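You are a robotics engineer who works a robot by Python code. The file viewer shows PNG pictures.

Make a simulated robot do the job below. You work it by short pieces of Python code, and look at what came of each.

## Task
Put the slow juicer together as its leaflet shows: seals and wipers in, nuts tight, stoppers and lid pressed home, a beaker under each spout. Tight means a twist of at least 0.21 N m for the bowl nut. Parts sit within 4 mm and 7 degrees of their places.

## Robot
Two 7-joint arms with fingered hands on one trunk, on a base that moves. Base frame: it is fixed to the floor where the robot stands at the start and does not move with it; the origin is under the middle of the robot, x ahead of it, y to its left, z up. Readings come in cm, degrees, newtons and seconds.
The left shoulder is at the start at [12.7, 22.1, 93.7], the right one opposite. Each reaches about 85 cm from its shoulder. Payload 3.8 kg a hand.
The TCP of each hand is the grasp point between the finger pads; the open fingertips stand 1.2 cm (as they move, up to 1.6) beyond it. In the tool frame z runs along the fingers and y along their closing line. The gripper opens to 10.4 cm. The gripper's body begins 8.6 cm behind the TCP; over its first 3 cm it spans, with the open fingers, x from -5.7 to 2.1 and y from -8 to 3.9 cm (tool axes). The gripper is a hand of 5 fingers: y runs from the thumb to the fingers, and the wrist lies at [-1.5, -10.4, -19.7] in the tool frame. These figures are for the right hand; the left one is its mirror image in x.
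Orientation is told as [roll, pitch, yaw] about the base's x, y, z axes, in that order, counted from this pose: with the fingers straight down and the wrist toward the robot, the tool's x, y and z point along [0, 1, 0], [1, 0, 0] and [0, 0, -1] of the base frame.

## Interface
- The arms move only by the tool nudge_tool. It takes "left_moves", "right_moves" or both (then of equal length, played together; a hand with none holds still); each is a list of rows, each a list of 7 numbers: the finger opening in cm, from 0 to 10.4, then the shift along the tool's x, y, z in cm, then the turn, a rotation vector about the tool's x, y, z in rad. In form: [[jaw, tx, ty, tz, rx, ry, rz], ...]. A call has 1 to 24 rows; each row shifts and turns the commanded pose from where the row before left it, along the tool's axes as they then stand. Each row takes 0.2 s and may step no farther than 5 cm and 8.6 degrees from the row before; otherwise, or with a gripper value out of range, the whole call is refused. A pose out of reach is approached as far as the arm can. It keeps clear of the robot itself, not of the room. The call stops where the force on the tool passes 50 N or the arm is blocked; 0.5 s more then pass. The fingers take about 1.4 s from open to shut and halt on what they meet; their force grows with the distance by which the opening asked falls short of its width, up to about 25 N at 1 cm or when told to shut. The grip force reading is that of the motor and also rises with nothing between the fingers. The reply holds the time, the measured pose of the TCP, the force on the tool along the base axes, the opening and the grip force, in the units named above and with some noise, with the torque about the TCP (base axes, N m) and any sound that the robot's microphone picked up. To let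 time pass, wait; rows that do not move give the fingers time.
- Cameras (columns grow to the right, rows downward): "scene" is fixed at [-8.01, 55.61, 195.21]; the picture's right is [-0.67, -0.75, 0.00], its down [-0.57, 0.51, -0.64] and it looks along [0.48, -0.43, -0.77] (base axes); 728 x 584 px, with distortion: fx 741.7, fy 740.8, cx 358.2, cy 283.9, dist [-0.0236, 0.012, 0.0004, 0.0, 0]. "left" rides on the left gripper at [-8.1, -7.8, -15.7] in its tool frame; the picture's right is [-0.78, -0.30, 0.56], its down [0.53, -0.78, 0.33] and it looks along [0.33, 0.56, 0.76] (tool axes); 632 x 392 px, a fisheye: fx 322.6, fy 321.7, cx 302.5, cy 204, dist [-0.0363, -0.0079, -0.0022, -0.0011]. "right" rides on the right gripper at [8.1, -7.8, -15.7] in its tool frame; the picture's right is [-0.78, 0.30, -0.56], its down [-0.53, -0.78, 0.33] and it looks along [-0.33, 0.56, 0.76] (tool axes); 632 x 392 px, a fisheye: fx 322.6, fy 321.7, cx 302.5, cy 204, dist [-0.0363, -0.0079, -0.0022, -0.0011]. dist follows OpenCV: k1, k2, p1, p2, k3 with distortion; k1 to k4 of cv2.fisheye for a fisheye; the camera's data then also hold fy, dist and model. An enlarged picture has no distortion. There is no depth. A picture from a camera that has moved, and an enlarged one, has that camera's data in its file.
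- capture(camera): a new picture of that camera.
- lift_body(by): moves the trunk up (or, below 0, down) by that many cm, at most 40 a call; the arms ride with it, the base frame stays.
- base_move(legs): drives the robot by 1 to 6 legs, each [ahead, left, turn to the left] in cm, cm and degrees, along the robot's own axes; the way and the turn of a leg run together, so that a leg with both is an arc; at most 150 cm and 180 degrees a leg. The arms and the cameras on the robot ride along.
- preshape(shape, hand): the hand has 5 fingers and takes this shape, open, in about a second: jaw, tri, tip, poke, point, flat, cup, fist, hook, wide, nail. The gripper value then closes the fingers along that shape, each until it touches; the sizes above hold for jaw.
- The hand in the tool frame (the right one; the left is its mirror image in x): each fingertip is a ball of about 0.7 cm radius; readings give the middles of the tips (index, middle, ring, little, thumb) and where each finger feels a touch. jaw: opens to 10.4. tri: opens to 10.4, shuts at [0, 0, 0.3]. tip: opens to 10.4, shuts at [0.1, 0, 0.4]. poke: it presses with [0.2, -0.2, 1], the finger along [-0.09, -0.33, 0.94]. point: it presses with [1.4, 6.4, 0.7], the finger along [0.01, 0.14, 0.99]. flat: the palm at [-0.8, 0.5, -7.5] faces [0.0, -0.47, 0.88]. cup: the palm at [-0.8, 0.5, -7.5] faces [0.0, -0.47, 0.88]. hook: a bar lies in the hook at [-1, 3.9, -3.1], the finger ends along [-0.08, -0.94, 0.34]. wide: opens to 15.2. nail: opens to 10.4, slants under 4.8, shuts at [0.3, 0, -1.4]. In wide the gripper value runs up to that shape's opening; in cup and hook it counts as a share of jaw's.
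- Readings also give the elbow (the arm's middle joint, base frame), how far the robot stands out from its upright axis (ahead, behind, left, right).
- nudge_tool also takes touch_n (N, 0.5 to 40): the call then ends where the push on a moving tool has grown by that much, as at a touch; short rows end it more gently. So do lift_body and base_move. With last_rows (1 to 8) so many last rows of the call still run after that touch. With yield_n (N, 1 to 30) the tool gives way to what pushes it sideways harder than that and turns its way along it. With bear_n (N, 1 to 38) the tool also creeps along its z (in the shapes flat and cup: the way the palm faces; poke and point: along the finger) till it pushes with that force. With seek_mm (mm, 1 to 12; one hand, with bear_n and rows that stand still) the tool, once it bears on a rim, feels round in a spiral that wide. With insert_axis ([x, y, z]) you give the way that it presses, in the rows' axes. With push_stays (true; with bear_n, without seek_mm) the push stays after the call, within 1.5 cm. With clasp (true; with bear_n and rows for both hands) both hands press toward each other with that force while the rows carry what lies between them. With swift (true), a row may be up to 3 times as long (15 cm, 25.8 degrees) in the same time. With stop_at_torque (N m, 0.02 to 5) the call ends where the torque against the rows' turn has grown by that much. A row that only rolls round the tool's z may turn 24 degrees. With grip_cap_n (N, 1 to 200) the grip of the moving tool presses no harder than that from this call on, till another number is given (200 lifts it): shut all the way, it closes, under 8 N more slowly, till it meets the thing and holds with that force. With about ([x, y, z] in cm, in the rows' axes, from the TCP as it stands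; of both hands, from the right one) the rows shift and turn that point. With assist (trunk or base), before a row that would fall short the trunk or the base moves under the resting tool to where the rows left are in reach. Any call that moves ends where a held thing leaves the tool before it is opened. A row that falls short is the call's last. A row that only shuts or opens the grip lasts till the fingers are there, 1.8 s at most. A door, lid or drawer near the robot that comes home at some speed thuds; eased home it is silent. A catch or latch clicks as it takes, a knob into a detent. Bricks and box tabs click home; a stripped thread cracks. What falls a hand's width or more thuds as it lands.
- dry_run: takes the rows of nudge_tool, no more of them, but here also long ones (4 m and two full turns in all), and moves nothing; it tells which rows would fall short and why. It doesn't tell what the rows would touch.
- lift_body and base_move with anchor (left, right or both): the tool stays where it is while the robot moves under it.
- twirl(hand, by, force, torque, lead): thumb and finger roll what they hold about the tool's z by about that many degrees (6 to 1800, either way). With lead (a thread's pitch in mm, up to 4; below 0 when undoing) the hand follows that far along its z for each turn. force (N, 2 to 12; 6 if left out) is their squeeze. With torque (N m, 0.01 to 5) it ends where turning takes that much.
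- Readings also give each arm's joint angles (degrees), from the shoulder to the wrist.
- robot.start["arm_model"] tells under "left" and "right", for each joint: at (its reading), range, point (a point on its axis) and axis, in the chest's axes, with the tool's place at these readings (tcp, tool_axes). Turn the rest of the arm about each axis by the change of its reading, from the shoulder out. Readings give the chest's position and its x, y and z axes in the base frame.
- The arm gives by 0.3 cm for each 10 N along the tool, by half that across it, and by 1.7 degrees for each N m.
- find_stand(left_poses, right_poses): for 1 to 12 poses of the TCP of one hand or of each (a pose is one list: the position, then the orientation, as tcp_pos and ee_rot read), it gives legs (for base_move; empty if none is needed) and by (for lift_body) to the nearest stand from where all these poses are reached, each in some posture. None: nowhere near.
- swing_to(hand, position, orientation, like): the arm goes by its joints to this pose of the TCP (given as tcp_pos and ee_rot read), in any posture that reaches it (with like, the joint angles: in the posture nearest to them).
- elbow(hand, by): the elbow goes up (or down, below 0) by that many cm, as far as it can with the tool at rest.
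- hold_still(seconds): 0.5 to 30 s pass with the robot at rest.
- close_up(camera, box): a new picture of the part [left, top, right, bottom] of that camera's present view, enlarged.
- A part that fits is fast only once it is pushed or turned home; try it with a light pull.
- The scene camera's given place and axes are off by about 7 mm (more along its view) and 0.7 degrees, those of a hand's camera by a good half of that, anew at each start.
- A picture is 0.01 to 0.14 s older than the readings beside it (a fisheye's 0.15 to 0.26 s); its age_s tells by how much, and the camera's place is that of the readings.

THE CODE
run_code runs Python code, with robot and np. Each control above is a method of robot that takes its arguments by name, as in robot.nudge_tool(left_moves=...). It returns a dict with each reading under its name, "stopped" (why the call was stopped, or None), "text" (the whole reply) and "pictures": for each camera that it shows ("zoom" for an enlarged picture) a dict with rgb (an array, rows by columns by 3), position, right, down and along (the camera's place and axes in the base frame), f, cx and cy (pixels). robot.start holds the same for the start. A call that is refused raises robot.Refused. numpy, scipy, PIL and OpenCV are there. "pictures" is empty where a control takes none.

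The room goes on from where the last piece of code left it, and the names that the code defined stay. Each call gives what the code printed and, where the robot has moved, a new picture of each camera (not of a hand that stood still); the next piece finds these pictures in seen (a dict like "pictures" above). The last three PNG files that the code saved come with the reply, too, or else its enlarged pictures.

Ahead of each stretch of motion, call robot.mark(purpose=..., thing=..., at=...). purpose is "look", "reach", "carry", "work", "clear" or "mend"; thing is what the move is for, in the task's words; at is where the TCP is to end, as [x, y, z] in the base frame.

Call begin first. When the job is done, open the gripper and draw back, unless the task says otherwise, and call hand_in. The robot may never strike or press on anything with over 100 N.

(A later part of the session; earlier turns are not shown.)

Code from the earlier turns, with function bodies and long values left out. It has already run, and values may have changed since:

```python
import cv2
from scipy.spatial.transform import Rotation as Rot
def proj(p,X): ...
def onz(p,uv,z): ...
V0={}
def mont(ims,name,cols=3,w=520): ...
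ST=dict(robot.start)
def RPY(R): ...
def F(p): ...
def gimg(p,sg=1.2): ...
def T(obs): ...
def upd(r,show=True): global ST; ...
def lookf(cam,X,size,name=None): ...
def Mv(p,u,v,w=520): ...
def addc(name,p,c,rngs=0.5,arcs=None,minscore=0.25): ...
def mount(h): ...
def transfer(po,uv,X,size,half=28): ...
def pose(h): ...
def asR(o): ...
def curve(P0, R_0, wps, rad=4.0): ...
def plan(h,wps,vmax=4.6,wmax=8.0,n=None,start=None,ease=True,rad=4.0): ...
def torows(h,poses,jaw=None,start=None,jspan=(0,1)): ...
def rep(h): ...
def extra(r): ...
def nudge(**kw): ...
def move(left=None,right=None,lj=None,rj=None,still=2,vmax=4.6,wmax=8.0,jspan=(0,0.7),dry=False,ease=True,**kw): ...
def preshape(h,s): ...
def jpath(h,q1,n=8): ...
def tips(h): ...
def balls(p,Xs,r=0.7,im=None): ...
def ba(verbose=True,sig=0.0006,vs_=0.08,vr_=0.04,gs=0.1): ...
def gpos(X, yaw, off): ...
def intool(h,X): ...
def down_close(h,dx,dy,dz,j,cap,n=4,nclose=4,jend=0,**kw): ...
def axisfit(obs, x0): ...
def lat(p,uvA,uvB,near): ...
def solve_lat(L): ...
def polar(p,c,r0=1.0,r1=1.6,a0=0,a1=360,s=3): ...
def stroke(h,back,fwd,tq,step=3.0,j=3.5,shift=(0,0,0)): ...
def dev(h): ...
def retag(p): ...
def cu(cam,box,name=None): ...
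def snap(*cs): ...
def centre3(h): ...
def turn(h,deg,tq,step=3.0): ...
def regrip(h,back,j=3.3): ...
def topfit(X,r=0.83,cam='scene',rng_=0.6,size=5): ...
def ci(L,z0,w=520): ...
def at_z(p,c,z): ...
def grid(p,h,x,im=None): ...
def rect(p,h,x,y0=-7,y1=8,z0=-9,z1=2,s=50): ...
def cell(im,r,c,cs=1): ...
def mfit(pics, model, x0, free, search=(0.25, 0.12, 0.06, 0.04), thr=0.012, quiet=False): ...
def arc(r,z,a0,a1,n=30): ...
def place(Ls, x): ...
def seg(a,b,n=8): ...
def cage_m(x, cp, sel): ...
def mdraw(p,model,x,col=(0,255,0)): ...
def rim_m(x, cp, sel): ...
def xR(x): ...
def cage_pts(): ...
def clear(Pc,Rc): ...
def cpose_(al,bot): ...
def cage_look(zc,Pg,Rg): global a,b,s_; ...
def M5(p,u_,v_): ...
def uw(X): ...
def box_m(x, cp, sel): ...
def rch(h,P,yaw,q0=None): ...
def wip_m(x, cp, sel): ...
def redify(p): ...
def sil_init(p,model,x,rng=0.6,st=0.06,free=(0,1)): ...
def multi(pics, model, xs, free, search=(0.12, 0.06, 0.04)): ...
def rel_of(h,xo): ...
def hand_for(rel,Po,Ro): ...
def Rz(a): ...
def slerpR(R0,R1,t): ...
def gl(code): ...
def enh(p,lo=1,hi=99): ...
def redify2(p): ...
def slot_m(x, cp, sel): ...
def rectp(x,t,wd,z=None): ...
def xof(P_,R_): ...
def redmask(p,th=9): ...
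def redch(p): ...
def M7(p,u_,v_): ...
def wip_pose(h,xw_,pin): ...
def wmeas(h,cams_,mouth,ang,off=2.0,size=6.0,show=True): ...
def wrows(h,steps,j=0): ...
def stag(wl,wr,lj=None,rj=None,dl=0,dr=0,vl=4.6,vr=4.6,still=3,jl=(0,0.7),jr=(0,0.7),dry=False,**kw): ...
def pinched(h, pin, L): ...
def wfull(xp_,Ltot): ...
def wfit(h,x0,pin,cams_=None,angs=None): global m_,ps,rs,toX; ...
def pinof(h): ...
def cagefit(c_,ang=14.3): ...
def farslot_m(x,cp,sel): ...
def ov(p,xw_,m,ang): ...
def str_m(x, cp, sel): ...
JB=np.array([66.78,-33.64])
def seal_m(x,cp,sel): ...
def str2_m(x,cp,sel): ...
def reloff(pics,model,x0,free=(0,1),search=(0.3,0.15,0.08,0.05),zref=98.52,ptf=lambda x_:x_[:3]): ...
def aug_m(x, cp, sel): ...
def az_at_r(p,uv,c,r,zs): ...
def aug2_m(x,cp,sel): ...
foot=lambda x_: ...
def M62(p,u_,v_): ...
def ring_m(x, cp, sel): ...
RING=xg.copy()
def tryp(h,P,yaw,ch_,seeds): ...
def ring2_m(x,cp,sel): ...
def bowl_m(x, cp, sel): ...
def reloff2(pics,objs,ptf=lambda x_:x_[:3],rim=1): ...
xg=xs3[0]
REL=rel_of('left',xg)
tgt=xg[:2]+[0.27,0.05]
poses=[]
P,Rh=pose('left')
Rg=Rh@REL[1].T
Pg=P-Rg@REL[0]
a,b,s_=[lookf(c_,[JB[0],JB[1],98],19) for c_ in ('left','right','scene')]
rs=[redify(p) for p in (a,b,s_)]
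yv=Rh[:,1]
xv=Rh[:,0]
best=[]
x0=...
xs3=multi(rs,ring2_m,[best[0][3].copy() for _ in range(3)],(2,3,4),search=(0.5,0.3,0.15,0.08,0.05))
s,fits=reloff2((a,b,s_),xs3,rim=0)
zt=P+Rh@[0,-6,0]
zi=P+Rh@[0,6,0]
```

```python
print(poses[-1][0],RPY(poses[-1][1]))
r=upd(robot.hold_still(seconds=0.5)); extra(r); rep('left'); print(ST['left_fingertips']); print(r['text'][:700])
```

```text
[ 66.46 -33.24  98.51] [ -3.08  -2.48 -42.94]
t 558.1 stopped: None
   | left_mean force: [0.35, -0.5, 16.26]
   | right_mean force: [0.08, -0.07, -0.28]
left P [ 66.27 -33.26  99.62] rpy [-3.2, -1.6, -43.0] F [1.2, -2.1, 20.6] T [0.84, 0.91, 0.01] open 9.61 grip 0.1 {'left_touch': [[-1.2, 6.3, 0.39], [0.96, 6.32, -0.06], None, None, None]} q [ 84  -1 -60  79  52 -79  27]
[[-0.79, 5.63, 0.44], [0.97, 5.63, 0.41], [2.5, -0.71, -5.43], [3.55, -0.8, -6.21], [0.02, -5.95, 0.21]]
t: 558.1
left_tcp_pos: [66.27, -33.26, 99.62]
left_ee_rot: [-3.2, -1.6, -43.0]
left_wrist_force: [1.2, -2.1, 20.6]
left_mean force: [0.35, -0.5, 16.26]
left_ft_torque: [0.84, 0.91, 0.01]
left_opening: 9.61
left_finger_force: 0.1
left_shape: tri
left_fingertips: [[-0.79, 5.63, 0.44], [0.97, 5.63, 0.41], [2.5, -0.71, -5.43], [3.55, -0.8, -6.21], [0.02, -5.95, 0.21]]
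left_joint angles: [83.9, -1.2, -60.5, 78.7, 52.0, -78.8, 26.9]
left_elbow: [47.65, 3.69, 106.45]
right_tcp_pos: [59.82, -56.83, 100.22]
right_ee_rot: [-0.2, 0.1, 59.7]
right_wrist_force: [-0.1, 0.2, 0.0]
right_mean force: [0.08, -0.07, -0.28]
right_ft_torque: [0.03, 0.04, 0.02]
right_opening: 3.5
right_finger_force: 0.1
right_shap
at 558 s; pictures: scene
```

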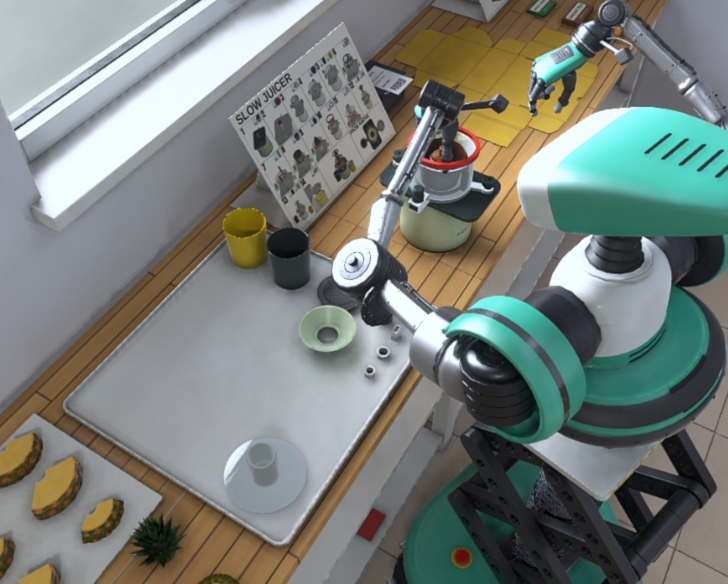

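```python
robot.mark(purpose='mend',thing='ring seal',at=[66.45,-33.25,99.75])
r=nudge(left_moves=wrows('left',[[0,0,0.5],[0,0,0.45],[0,0,0.28],[0,0,0],[0,0,0],[0,0,0]],10.4)); print(ST['left_fingertips'])
def ringlook(x0,rim=0):
    global a,b,s_,xs3,rs,fits
    snap(); a,b,s_=[lookf(c_,[JB[0],JB[1],98],19) for c_ in ('left','right','scene')]; rs=[redify(p) for p in (a,b,s_)]
    P,Rh=pose('left'); yv=Rh[:,1]; xv=Rh[:,0]; best=[]
    GX=[cv2.GaussianBlur(np.linalg.norm(np.dstack(np.gradient(gimg(q),axis=(0,1))),axis=2).astype(np.float32),(0,0),4) for q in rs]; FF=[F(q) for q in rs]
    for dz in (-1.5,-1,-0.5,0,0.5):
      for th in np.arange(-6,6.1,2):
        for ph in (-3,0,3):
          for dy in (-0.4,0,0.4):
            x1=x0.copy(); x1[:3]+=dy*yv+[0,0,dz]; x1[3:5]+=th*xv[:2]+ph*yv[:2]; sc=0
            for f_,gx in zip(FF,GX):
                uv=proj(f_,np.concatenate(ring2_m(x1,f_['position'],None)[0])).astype(np.float32); sc+=cv2.remap(gx,uv[:,0][None].copy(),uv[:,1][None].copy(),1).mean()
            best.append((sc,x1))
    best.sort(key=lambda t:-t[0])
    xs3=multi(rs,ring2_m,[best[0][1].copy() for _ in range(3)],(2,3,4),search=(0.4,0.3,0.15,0.08,0.05))
    s,fits=reloff2((a,b,s_),xs3,rim=rim); print('in tool',intool('left',xs3[0][:3]))
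    mont([mdraw(dict(p,rgb=mdraw(p,ring2_m,x_)),bowl_m,f_,(0,0,255)) for p,x_,f_ in zip((a,b,s_),xs3,fits)],'a.png',3,620); return s
s=ringlook(xs3[0])
```

```text
t 560.1 stopped: None
   | left_mean force: [-0.12, 0.27, -0.19]
   | left_touch: [[-0.91, 6.44, 0.37], [0.77, 6.39, 0.27], -, -, [-0.07, -6.14, -0.61]]
   | right_mean force: [0.01, 0.08, 0.04]
   | left joints allow a turn about the tool's z of: [70.0, -80.0]
left P [ 66.46 -33.2   99.73] rpy [-3.3, -2.4, -43.0] F [-0.1, 0.3, -0.1] T [0.0, 0.04, -0.01] open 9.45 grip 0.1 {'left_touch': [[-0.91, 6.44, 0.37], [0.77, 6.39, 0.27], None, None, [-0.07, -6.14, -0.61]]} q [ 84  -1 -60  80  52 -78  27]
[[-0.95, 5.78, 0.34], [0.92, 5.79, 0.44], [2.45, -0.69, -5.63], [3.55, -0.8, -6.21], [0.07, -5.76, 0.18]]
  fit [ 66.52 -33.29 100.15   2.43   0.91   0.     7.14   6.29   1.08   1.    66.65 -33.17  66.46 -33.62  66.58 -33.55] inl 0.58 275
left bowl [ 66.9  -33.54] off [-0.25  0.37] lat 0.37
right bowl [ 66.72 -33.84] off [-0.26  0.22] lat 0.34
scene bowl [ 66.75 -33.66] off [-0.16  0.11] lat -0.05
offset [-0.25  0.27  0.02] res [-0.1   0.01  0.02  0.05  0.03 -0.09]
in tool [ 0.13  0.14 -0.42]
at 561 s; pictures: scene, left, a.png
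```

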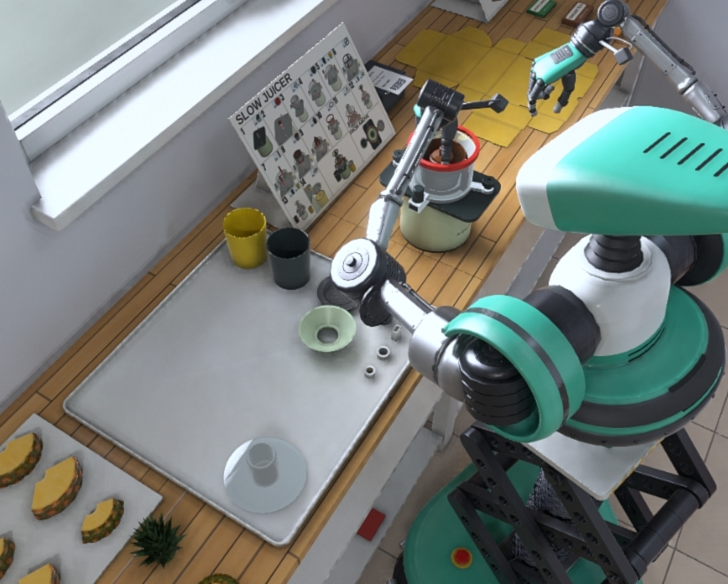

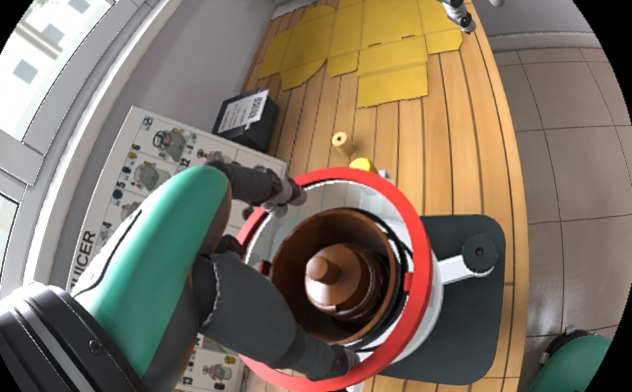

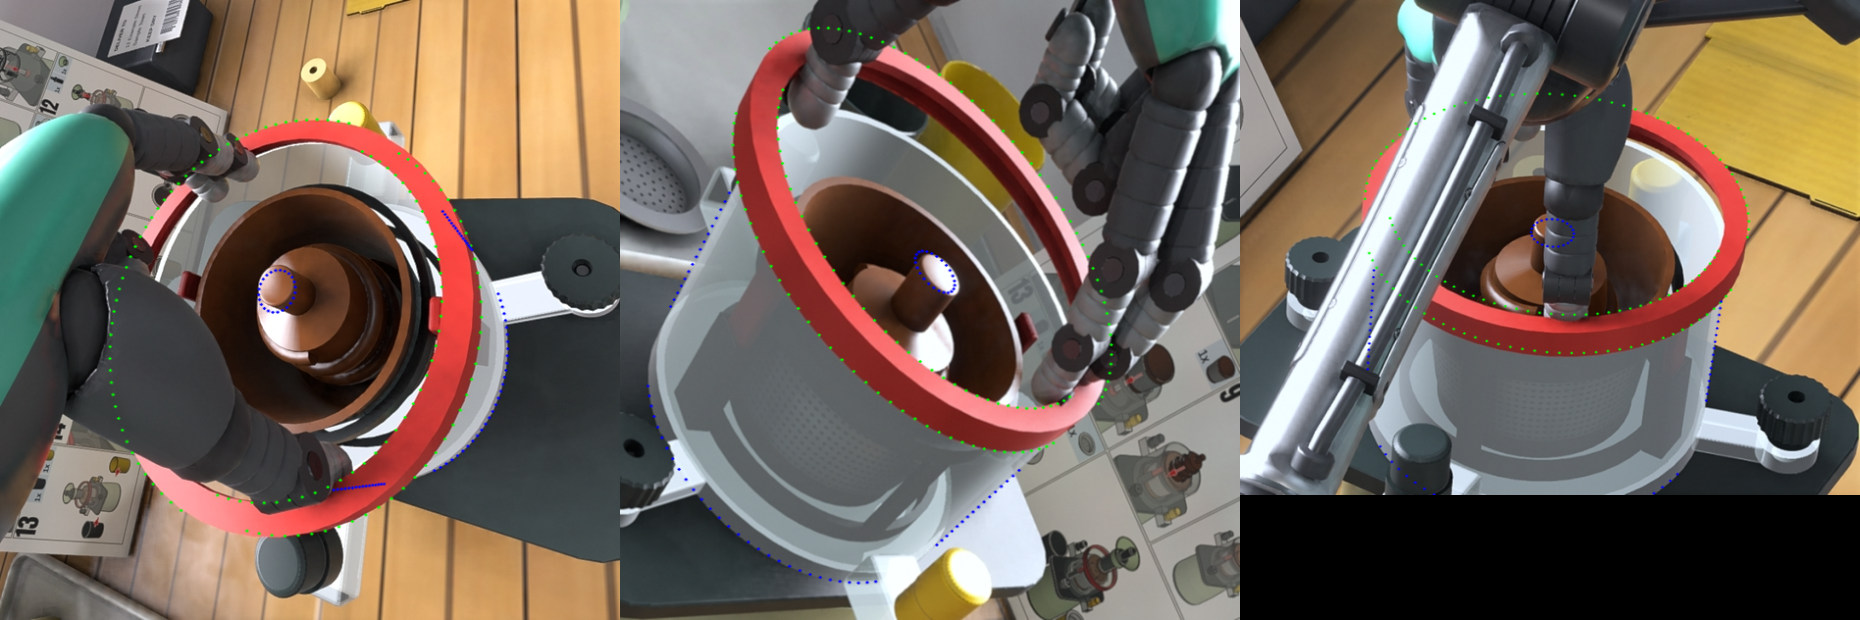

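```python
P,Rh=pose('left'); ft=np.array(ST['left_fingertips']); print('balls z',[(P+Rh@ft[i])[2].round(2) for i in (0,1,4)])
yh=np.r_[Rh[:2,1],0]; yh/=np.linalg.norm(yh); xh=np.r_[Rh[:2,0],0]; xh/=np.linalg.norm(xh)
xg=xs3[0]; REL=rel_of('left',xg); c1=xg[:3]-[s[0],s[1],0]-0.08*yh; poses=[]
R1=Rot.from_rotvec(np.radians(5.0)*xh).as_matrix(); print('far side dz',(R1@(6.3*yh))[2])
for t,tz in [(0.5,0.1),(1,0.3),(1,0.65),(1,1)]:
    poses.append(hand_for(REL,np.r_[xg[:2]+(c1[:2]-xg[:2])*t,xg[2]+(99.75-xg[2])*tz],slerpR(xR(xg),R1,tz)))
Pe,Re=poses[-1]; print('end balls',[np.round([np.hypot(*((Pe+Re@ft[i])[:2]-(xg[:2]-s[:2]))),(Pe+Re@ft[i])[2]],2) for i in (0,1,4)])
```

```text
balls z [np.float64(99.69), np.float64(99.48), np.float64(99.31)]
far side dz -0.5490795787512968
end balls [array([ 5.68, 99.05]), array([ 5.62, 98.8 ]), array([ 5.98, 99.18])]
at 561 s; pictures: none, as the robot has not moved
```

```python
poses=[(p_+[0,0,0.05*(i>1)],R_) for i,(p_,R_) in enumerate(poses)]
robot.mark(purpose='carry',thing='ring seal',at=list(map(float,poses[-1][0])))
r=nudge(left_moves=torows('left',poses)+[[10.4,0,0,0,0,0,0]]*3,touch_n=2); print(ST['left_fingertips'])
x0=xg.copy(); x0[:5]=xof(np.r_[c1[:2],99.8],R1)[:5]
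s=ringlook(x0)
```

```text
t 563.9 stopped: stopped in row 7 (left hand): the force on the tool changed by as much as was asked; the commanded pose now lies on the row's line, as far along as the tool got
   | left_mean force: [0.57, -0.64, -0.14]
   | right_mean force: [-0.17, 0.15, 0.03]
   | left joints allow a turn about the tool's z of: [70.0, -70.0]
   | stopped in row 7 (left hand): the force on the tool changed by as much as was asked; the commanded pose now lies on the row's line, as far along as the tool got
left P [ 66.53 -33.52  99.37] rpy [-4.3, -0.1, -42.8] F [-0.7, -1.9, 0.2] T [0.0, -0.01, -0.07] open 9.54 grip 0.0 {} q [ 86  -1 -63  76  56 -78  28]
[[-0.81, 5.62, 0.33], [0.93, 5.86, 0.33], [2.55, -0.66, -5.5], [3.55, -0.8, -6.21], [0.07, -5.78, 0.11]]
  fit [ 66.84 -33.38  99.59  -1.04   4.42   0.     7.14   6.29   1.08   1.    66.7  -33.58  66.78 -33.78  66.75 -33.59] inl 0.68 289
left bowl [ 66.66 -33.66] off [0.04 0.08] lat 0.08
right bowl [ 66.66 -33.88] off [0.12 0.11] lat -0.04
scene bowl [ 66.68 -33.56] off [ 0.07 -0.03] lat 0.03
offset [0.04 0.04 0.05] res [-0.04  0.02  0.03 -0.    0.02 -0.01]
in tool [ 0.05  0.17 -0.23]
at 565 s; pictures: scene, left, a.png
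```

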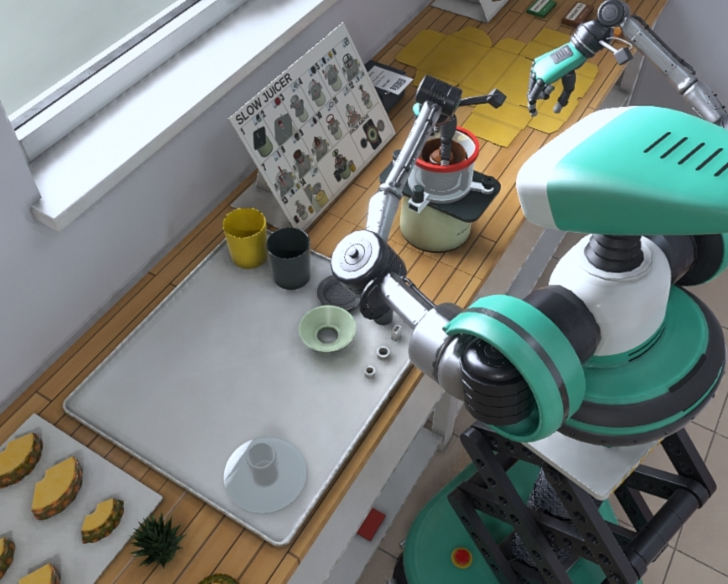

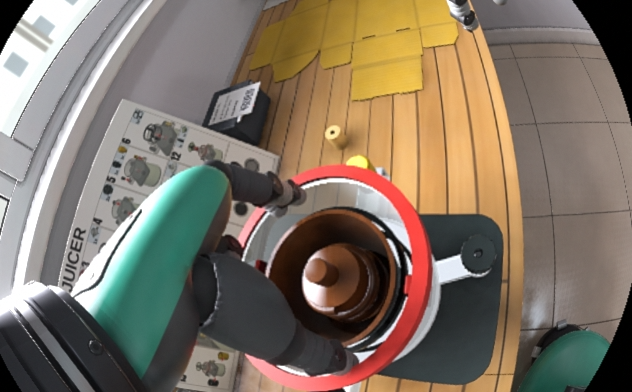

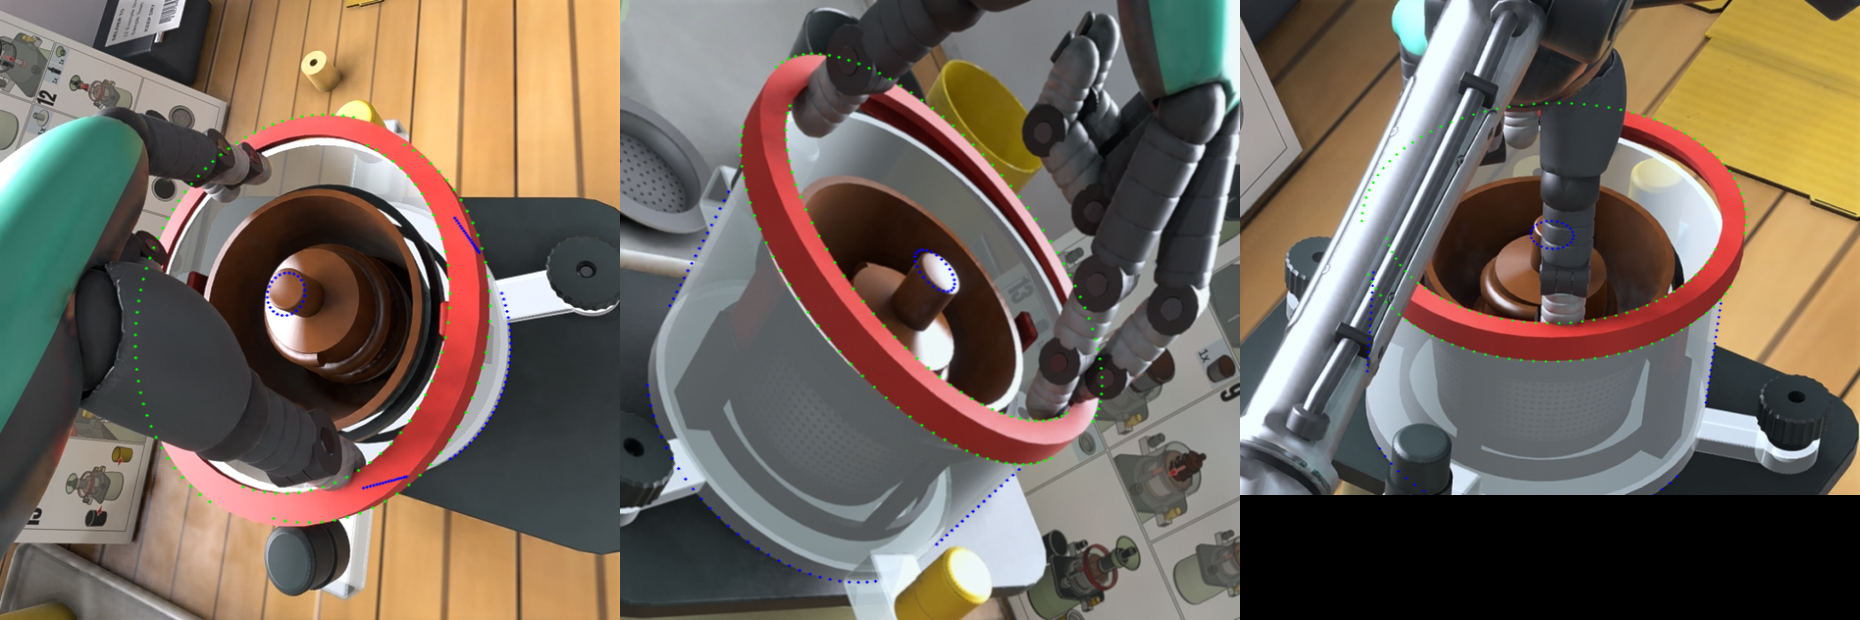

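```python
robot.mark(purpose='clear',thing='ring seal',at=list(ST['left_tcp_pos']))
r=nudge(left_moves=[[8.0,0,0,0,0,0,0]]*3); print(ST['left_fingertips'])
x0=xs3[0].copy(); x0[2:5]=[99.0,0,0]
s=ringlook(x0)
```

```text
t 566.3 stopped: None
   | left_mean force: [-0.06, -0.16, 0.03]
   | right_mean force: [0.29, -0.19, -0.12]
   | left joints allow a turn about the tool's z of: [70.0, -70.0]
left P [ 66.56 -33.36  99.34] rpy [-4.3, 0.0, -42.6] F [0.7, 0.2, -0.4] T [0.03, 0.0, 0.0] open 8.12 grip 0.0 {} q [ 86  -1 -63  76  56 -78  28]
[[-0.78, 4.74, 0.38], [0.91, 4.77, 0.39], [2.46, -0.7, -5.55], [3.55, -0.8, -6.21], [0.03, -4.55, 0.28]]
  fit [ 66.7  -33.58  98.27  -0.89   3.05   0.     7.14   6.29   1.08   1.    66.82 -33.51  66.91 -33.33  67.04 -34.18] inl 0.60 217
left bowl [ 66.73 -33.75] off [0.09 0.24] lat 0.23
right bowl [ 66.71 -33.87] off [0.2  0.54] lat 0.14
scene bowl [ 66.69 -33.58] off [ 0.35 -0.6 ] lat -0.12
offset [-0.14  0.06  0.42] res [-0.17  0.01  0.01  0.09  0.05 -0.19]
in tool [0.15 0.29 1.06]
at 566 s; pictures: scene, left, a.png
```

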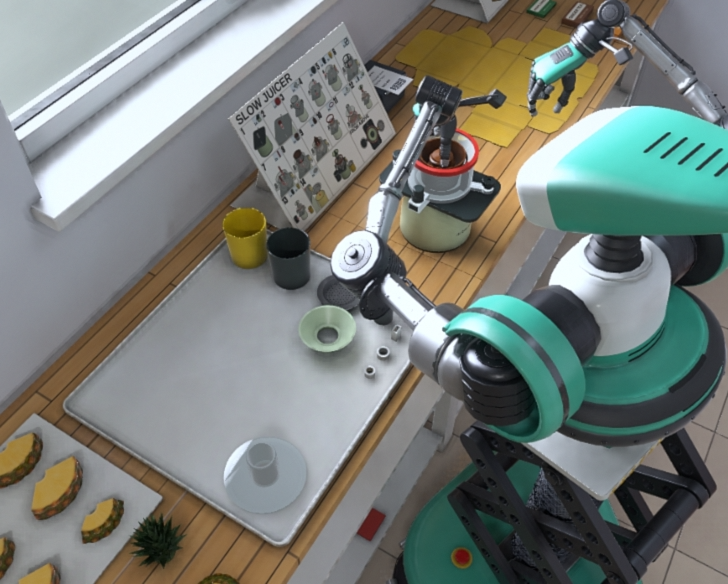

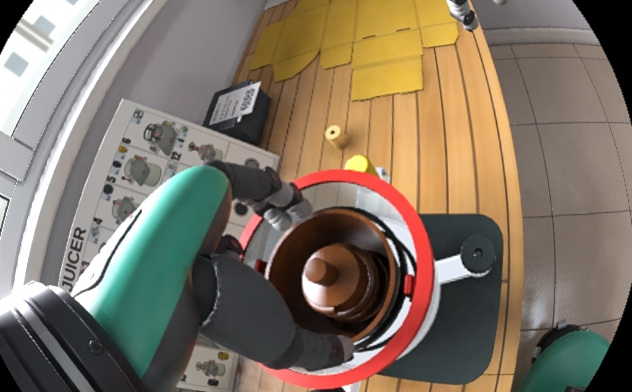

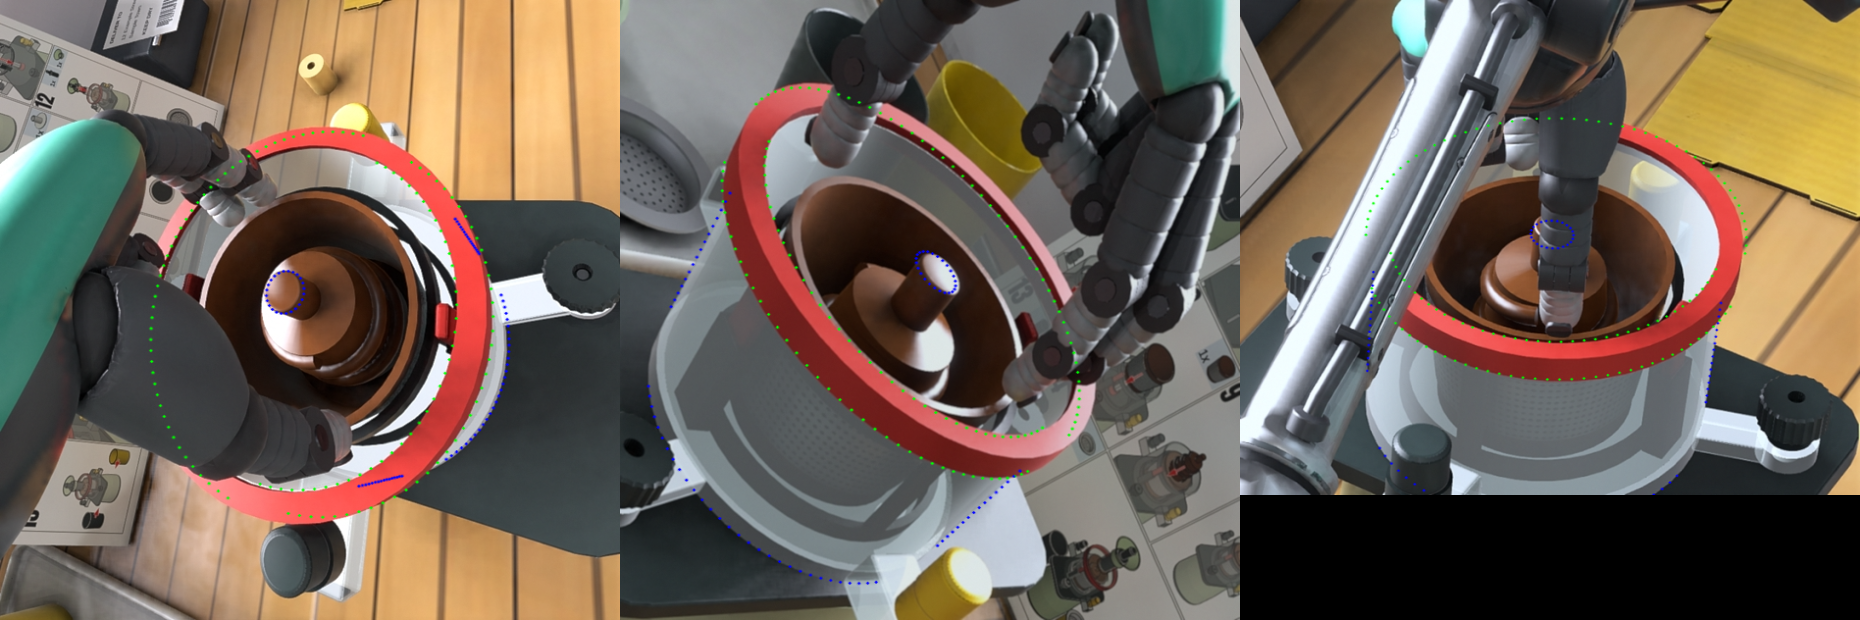

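```python
x0=RING.copy(); x0[:5]=[66.75,-33.7,98.85,0,0]
ini=[sil_init(q,ring2_m,x0,0.5,0.05) for q in rs]
xs3=multi(rs,ring2_m,ini,(3,4),search=(0.15,0.08,0.05))
s,fits=reloff2((a,b,s_),xs3,rim=0)
mont([mdraw(p,ring2_m,x_) for p,x_ in zip((a,b,s_),xs3)],'a.png',3,620)
```

```text
fit [ 66.75 -33.5   98.85   0.4   -0.1    0.     7.14   6.29   1.08   1.    66.76 -33.53  66.73 -33.77  66.84 -33.74] inl 0.66 275
left bowl [ 66.73 -33.75] off [0.02 0.21] lat 0.21
right bowl [ 66.71 -33.87] off [0.02 0.1 ] lat 0.04
scene bowl [ 66.69 -33.58] off [ 0.15 -0.16] lat 0.01
offset [-0.01  0.09  0.08] res [-0.13  0.01  0.02  0.07  0.04 -0.12]
at 566 s; pictures: a.png
```

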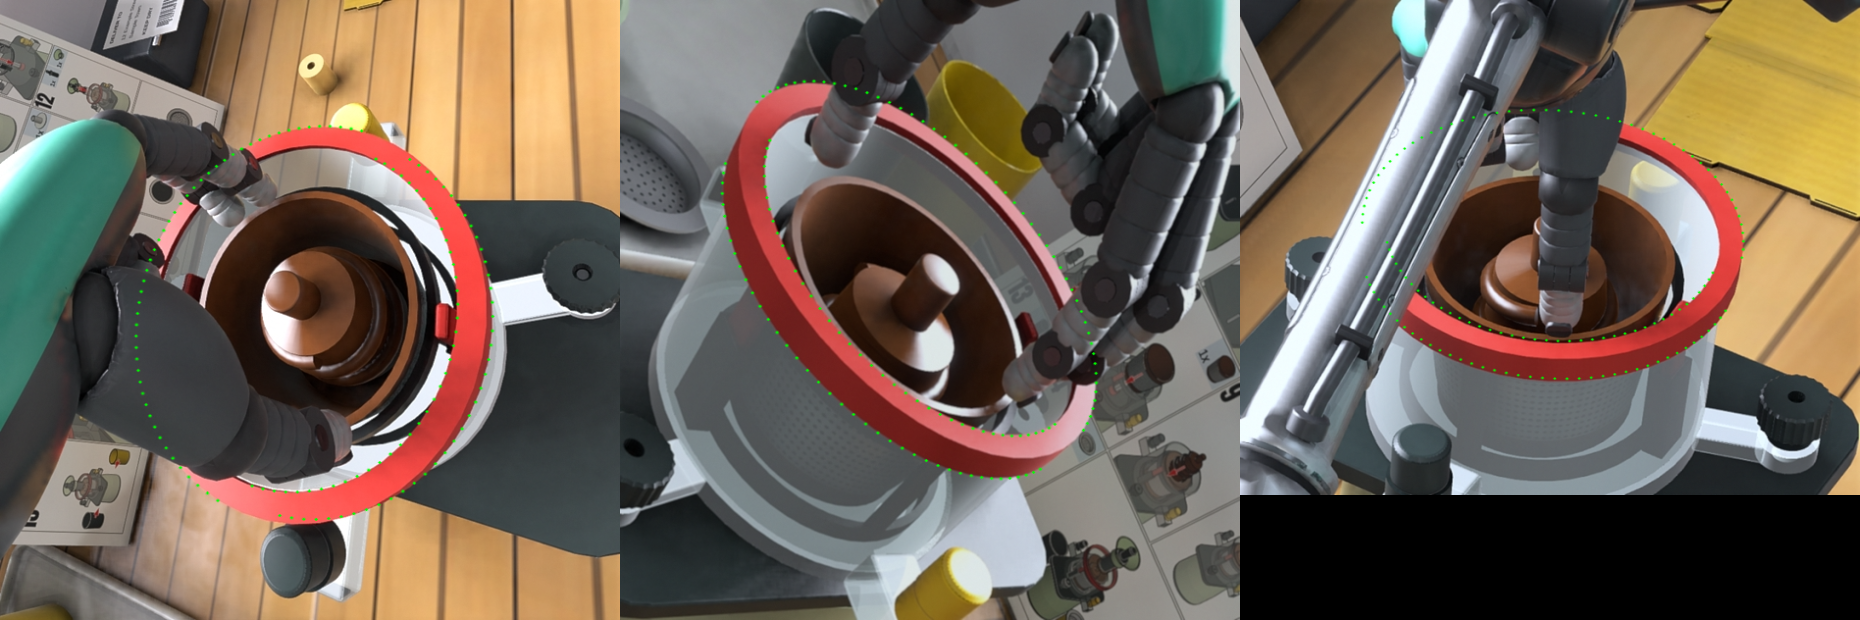

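```python
sl=lookf('scene',[43.3,29,79],19)
def lid_m(x,cp,sel):
    # x: chute top X,Y,Z,rx,ry,0,Rc_o,Rc_i,Hc,Rd,td
    if sel is None: sel=np.degrees(np.arctan2(cp[1]-x[1],cp[0]-x[0]))
    a_=sel; L=[arc(x[6],0,0,354,50),arc(x[7],0,0,354,50),arc(x[6],-x[8],a_-75,a_+75,24),arc(x[9],-x[8],a_+95,a_+265,50),arc(x[9],-x[8]-x[10],a_-80,a_+80,50)]
    for s_1 in (-88,88): c_=np.radians(a_+s_1); L.append(seg([x[6]*np.cos(c_),x[6]*np.sin(c_),-0.4],[x[6]*np.cos(c_),x[6]*np.sin(c_),-x[8]+0.3],14))
    return place(L,x),sel
f_=F(sl); k_=sl['rgb'].shape[1]/728
for z in (77.3,77.6,77.9): print(z,np.round(onz(f_,(313,318),z),2))
mont([sl,V0[('lid','left')],V0[('lid','right')],V0[('lid','scene')]],'a.png',2,700)
print([np.round(F(V0[('lid',c_)])['position']) for c_ in ('left','right') if V0[('lid',c_)] is not None])
```

```text
77.3 [44.4  30.42 77.3 ]
77.6 [44.27 30.48 77.6 ]
77.9 [44.14 30.55 77.9 ]
[array([ 44.,   6., 131.])]
at 566 s; pictures: a.png
```

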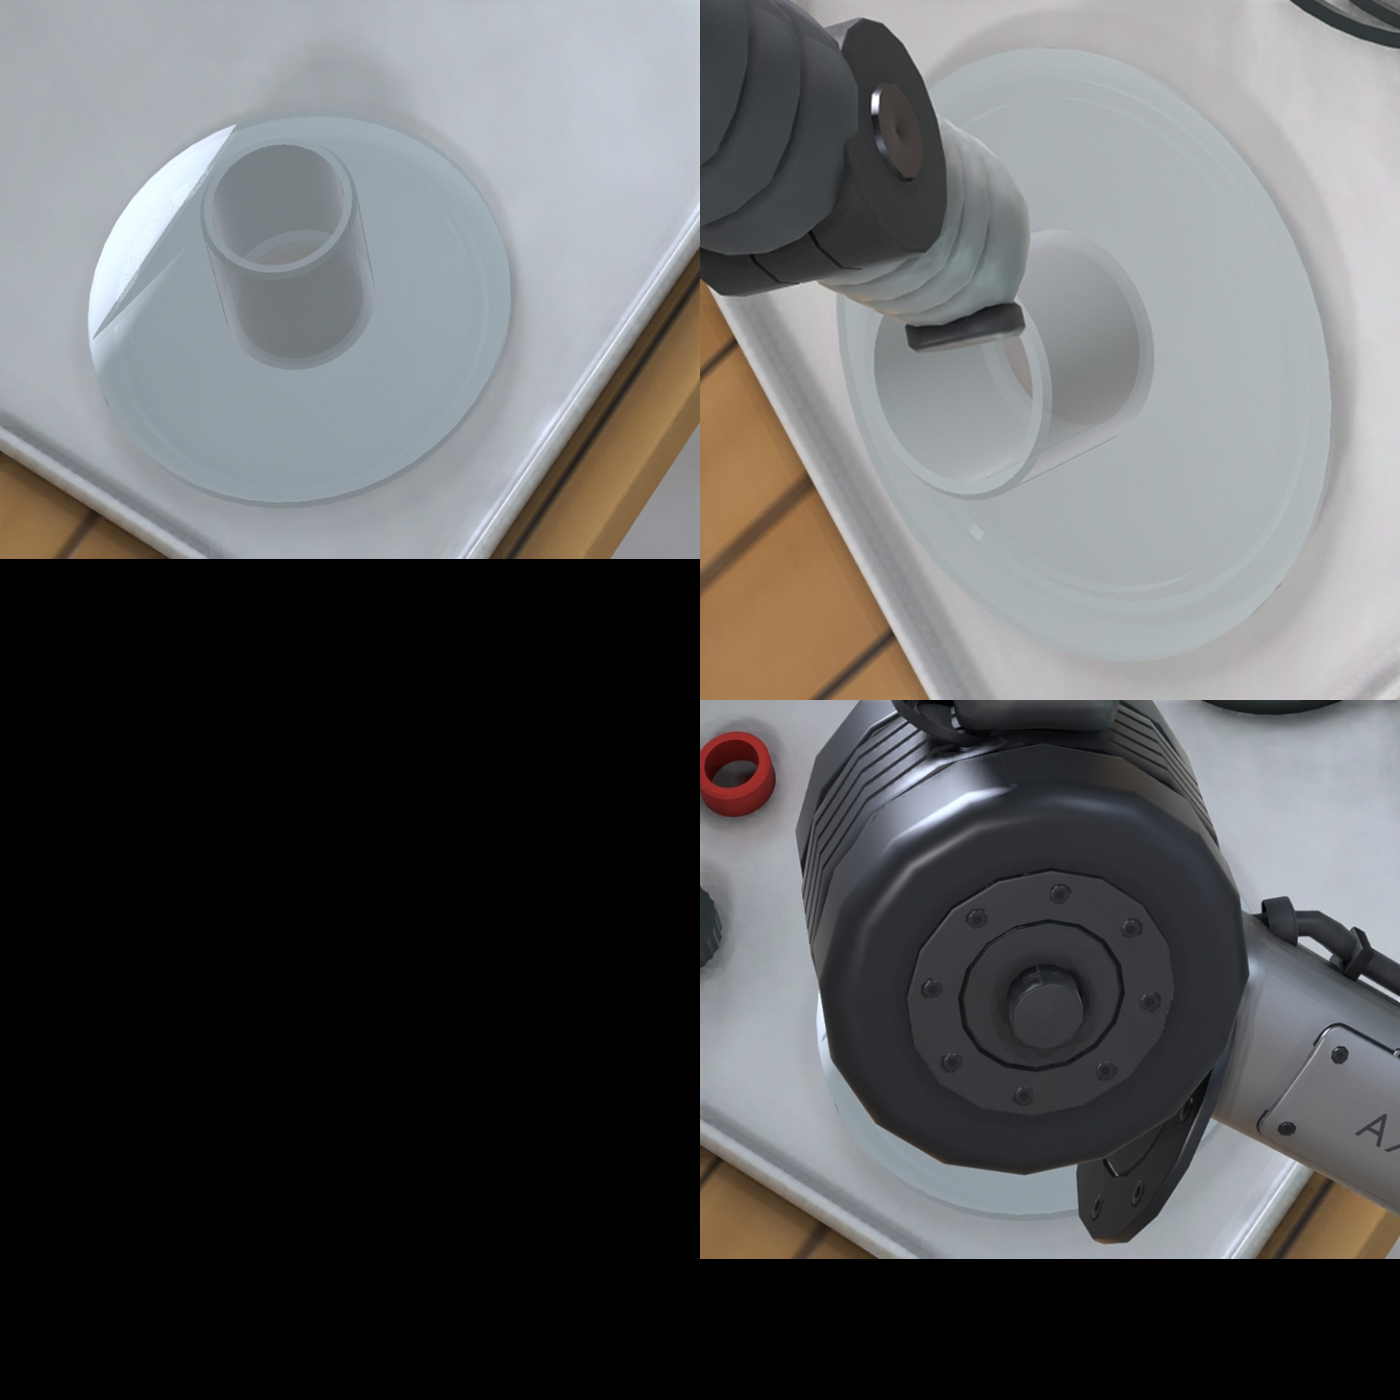

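```python
vl=V0[('lid','left')]
Xc,e=T([M7(sl,279,208),M7(vl,958,385)]); print('chute top',Xc,e)
Xd,e=T([M7(sl,300,308),M7(vl,1085,352)]); print('disc',Xd,e)
x0=np.array([Xc[0],Xc[1],Xc[2],0,0,0,2.45,2.15,Xc[2]-Xd[2],7.0,0.3])
xl=mfit([sl],lid_m,x0,(0,1,6,7,8,9),search=(0.4,0.25,0.12,0.06),thr=0.004)
xl2=mfit([sl,vl],lid_m,xl,(0,1,2,6,7,8,9,10),search=(0.25,0.12,0.06),thr=0.004)
mont([mdraw(sl,lid_m,xl2),mdraw(vl,lid_m,xl2)],'a.png',2,700)
```

```text
chute top [44.38 30.37 84.29] [0.06 0.06]
disc [44.23 30.34 77.1 ] [0.24 0.24]
  fit [44.46 30.39 84.29  0.    0.    0.    2.33  2.23  6.94  6.94  0.3 ] inl 0.72 182
  fit [44.45 30.42 84.28  0.    0.    0.    2.27  2.25  7.    7.   -0.01] inl 0.59 328
at 566 s; pictures: a.png
```

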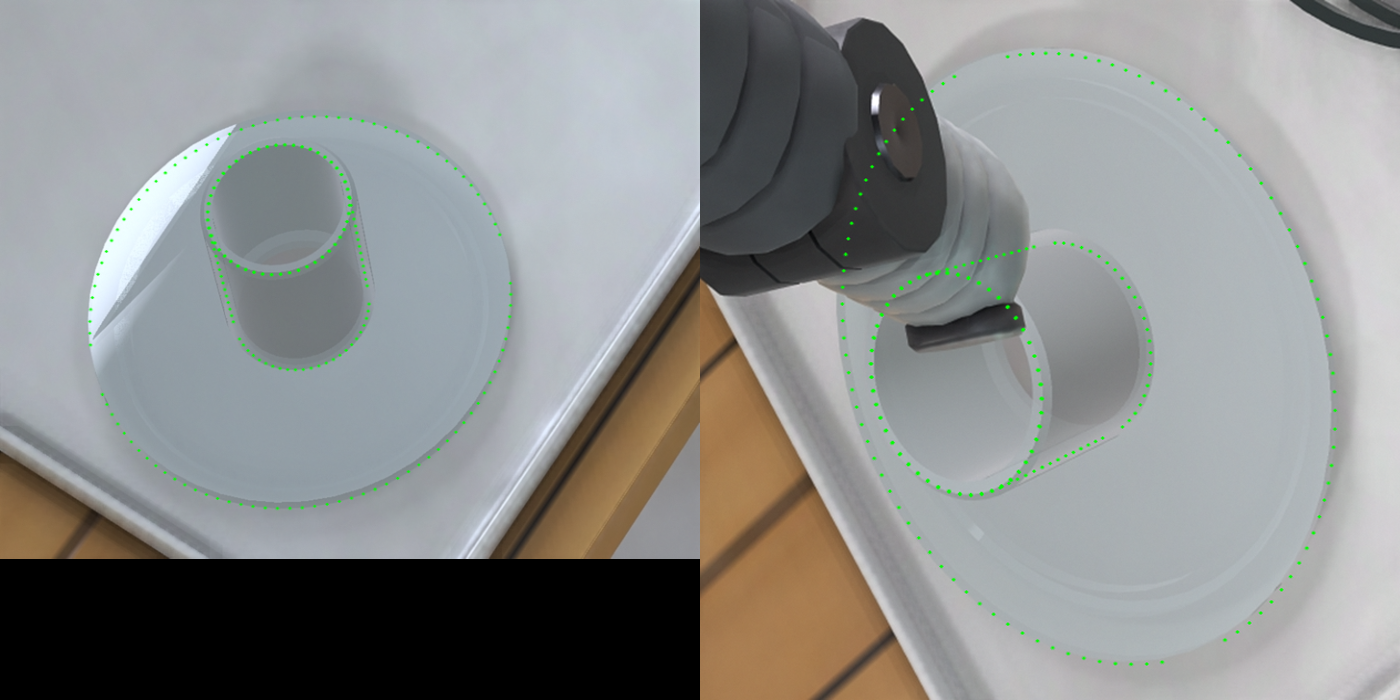

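```python
P,Rh=pose('left')
wp=[((P[0],P[1],104),-41,2.5),((60,0,100),-32,10),((45,29,92.5),-25,4),((44.4,30.4,87.0),-25)]
r=move(left=wp+[((44.4,30.4,83),-25)],dry=True)
if 'every row is in reach' in r['text']:
    robot.mark(purpose='reach',thing='lid',at=[44.4,30.4,87.0])
    r=move(left=wp,lj=6.6,jspan=(0.2,0.8),still=4); print(ST['left_fingertips'])
    snap()
    a=lookf('left',[44.4,30.4,80],19); b=lookf('right',[JB[0],JB[1],97],19); s_=lookf('scene',[JB[0],JB[1],96],19)
    x0=np.array([44.42,30.4,84.28,0,0,0,2.45,2.15,6.8,6.95,0.3])
    mont([a,mdraw(a,lid_m,x0),b,s_],'a.png',2,700)
```

```text
21 rows; every row is in reach
left fingertips at the last pose, as now bent (base frame): [[48.4, 27.6, 82.6], [49.1, 29.1, 82.6], [44.9, 32.9, 88.6], [45.3, 33.9, 89.2], [40.3, 32.2, 82.7]]
t 570.8 stopped: None
   | left_mean force: [0.14, -0.04, 0.01]
   | right_mean force: [0.23, 0.2, -0.1]
   | left joints allow a turn about the tool's z of: [150.0, -20.0]
left P [44.4 30.4 86.9] rpy [0.0, 0.0, -25.1] F [0.1, 0.6, 0.0] T [0.03, 0.0, -0.02] open 6.52 grip 0.1 {} q [ 74 127 -87 125 120 -36 -45]
[[-0.82, 4.0, 0.5], [1.0, 3.97, 0.36], [2.54, -0.69, -5.48], [3.55, -0.8, -6.21], [0.02, -4.04, 0.4]]
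at 571 s; pictures: scene, left, a.png
```

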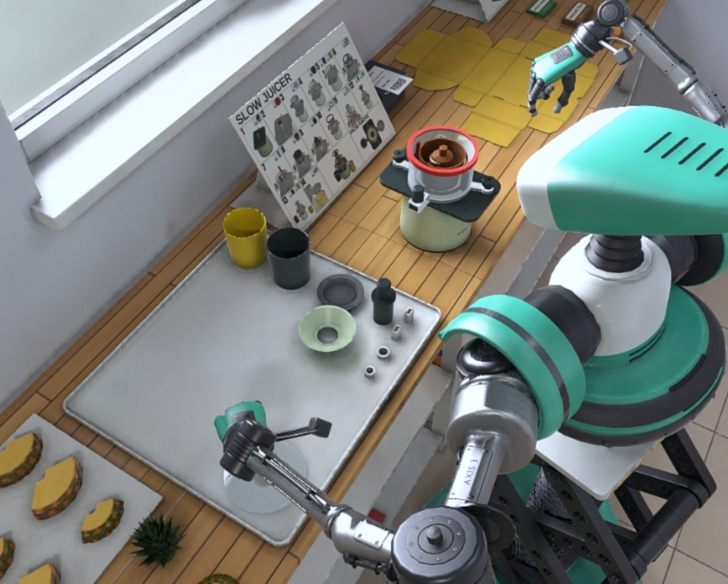

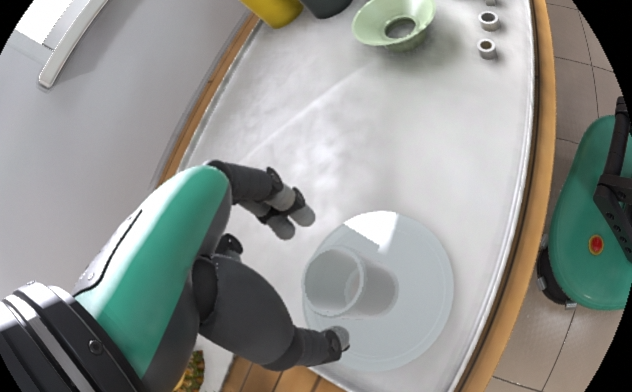

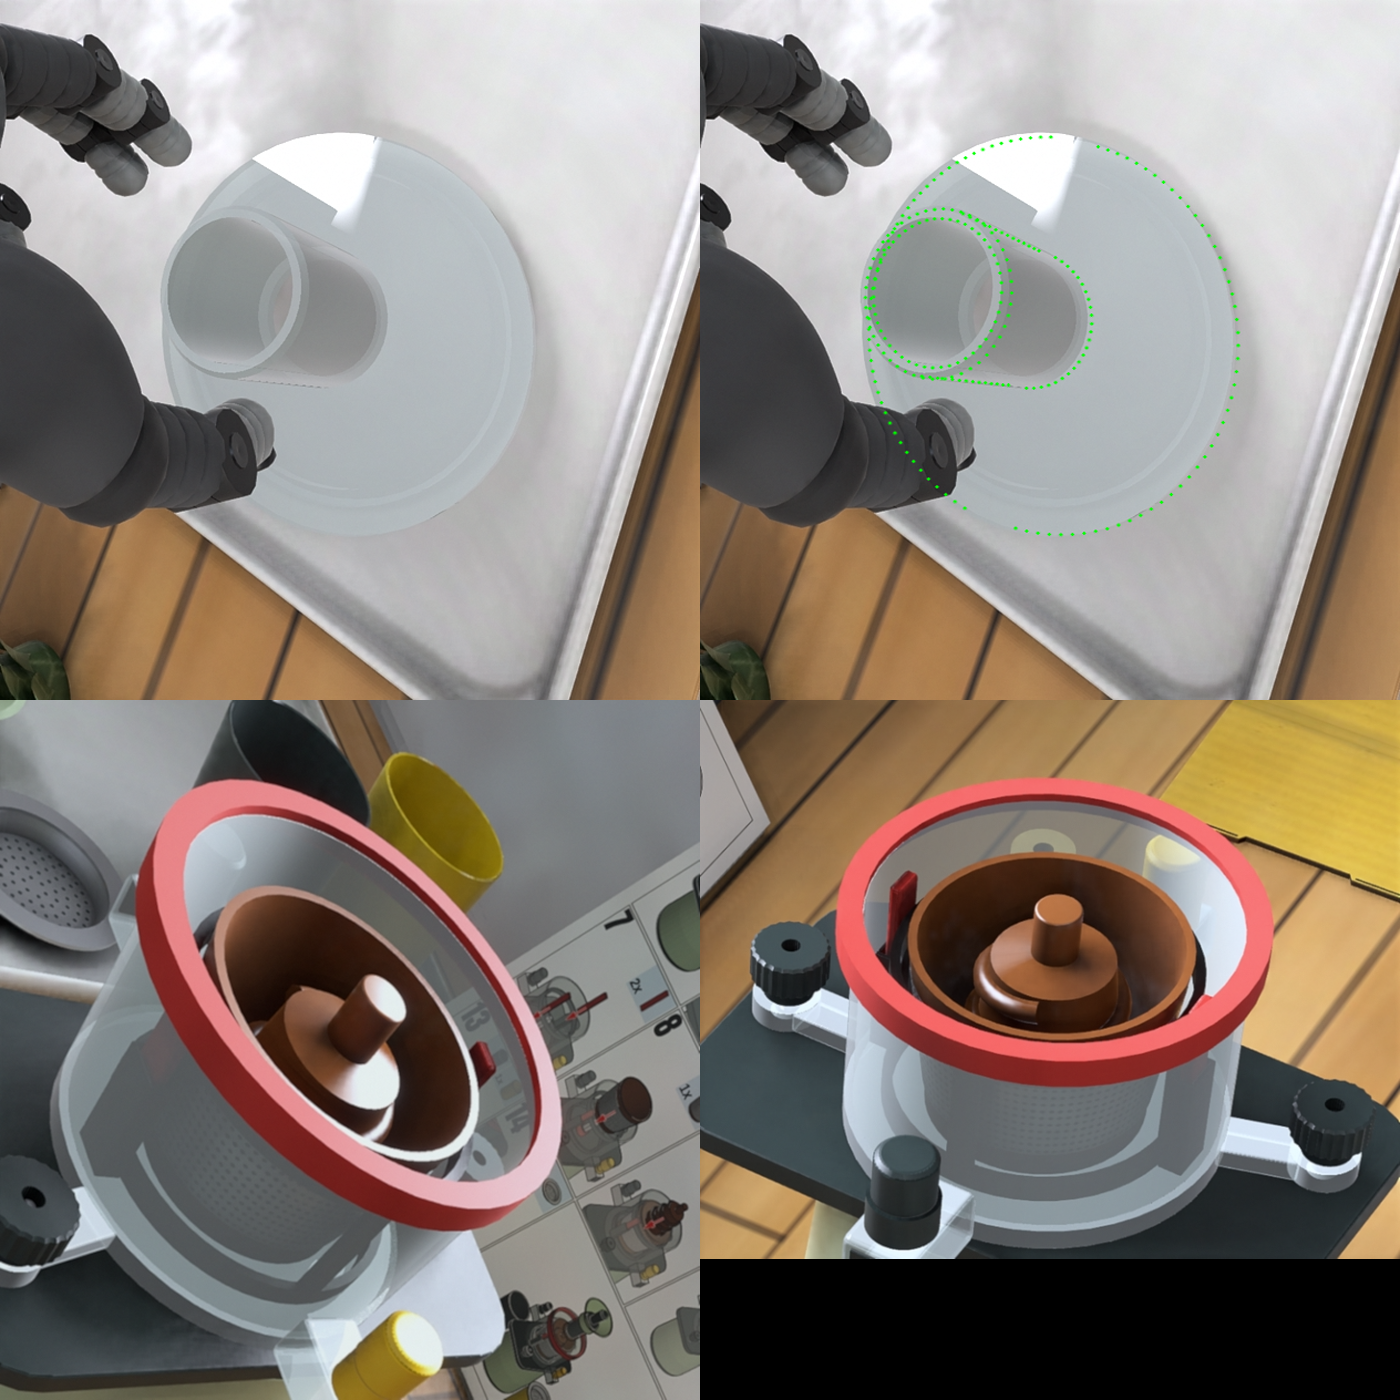

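```python
RGb,RGs=b,s_
for p in (b,s_):
    xo=mfit([redify(p)],ring2_m,[66.75,-33.65,98.85,0,0,0,7.14,6.29,1.08,1],(0,1,3,4),search=(0.3,0.15,0.06,0.04))
    xk=mfit([p],lambda x,cp,sel:(place([arc(4.76,0,0,355,60),arc(4.47,0,0,355,60)],x),0),[66.75,-33.65,97.6,0,0,0],(0,1),search=(0.3,0.15,0.06,0.04))
    xb=mfit([p],bowl_m,[66.75,-33.65,98.52,0,0,0,0],(0,1),search=(0.3,0.15,0.06,0.04))
x0=np.array([44.52,30.48,84.28,0,0,0,2.43,2.17,6.8,7.0,0.3])
xl=mfit([a],lid_m,x0,(0,1,2,6,7,8,9,10),search=(0.12,0.08,0.05),thr=0.004)
xl2=multi([a,sl],lid_m,[xl.copy(),np.r_[44.42,30.38,xl[2:]]],(2,6,7,8,9,10),search=(0.12,0.08,0.05))
print(intool('left',xl[:3]))
zp=lookf('left',xl[:3]+[-5.5,-2.0,-7],5); e=enh(zp,2,98)
for q in [(497,300),(511,300),(524,300)]:
    print([np.hypot(*(onz(F(a),M7(a,*q)[1],z)[:2]-xl[:2])).round(2) for z in (76.45,77.2,77.5)])
mont([mdraw(a,lid_m,xl),e],'a.png',2,700)
```

```text
fit [ 66.76 -33.77  98.85   0.4    0.05   0.     7.14   6.29   1.08   1.  ] inl 0.58 127
  fit [ 66.78 -33.74  97.6    0.     0.     0.  ] inl 0.38 106
  fit [ 66.73 -33.88  98.52   0.     0.     0.     0.  ] inl 0.58 60
  fit [ 66.79 -33.64  98.85  -0.31  -0.28   0.     7.14   6.29   1.08   1.  ] inl 0.70 121
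  fit [ 66.82 -33.67  97.6    0.     0.     0.  ] inl 0.77 118
  fit [ 66.69 -33.58  98.52   0.     0.     0.     0.  ] inl 0.79 63
  fit [ 238.93  118.85 -235.54    0.      0.      0.     59.92   64.11  154.62  143.39   13.19] inl 0.89 244
  fit [ 238.93  118.85 -297.16    0.      0.      0.     70.62   75.59  182.48  169.53   19.34  276.27  135.5    44.42   30.38] inl 0.17 78
[162.62 138.64 322.44]
[np.float64(219.05), np.float64(219.21), np.float64(219.27)]
[np.float64(219.47), np.float64(219.62), np.float64(219.68)]
[np.float64(219.86), np.float64(219.99), np.float64(220.04)]
at 571 s; pictures: a.png
```

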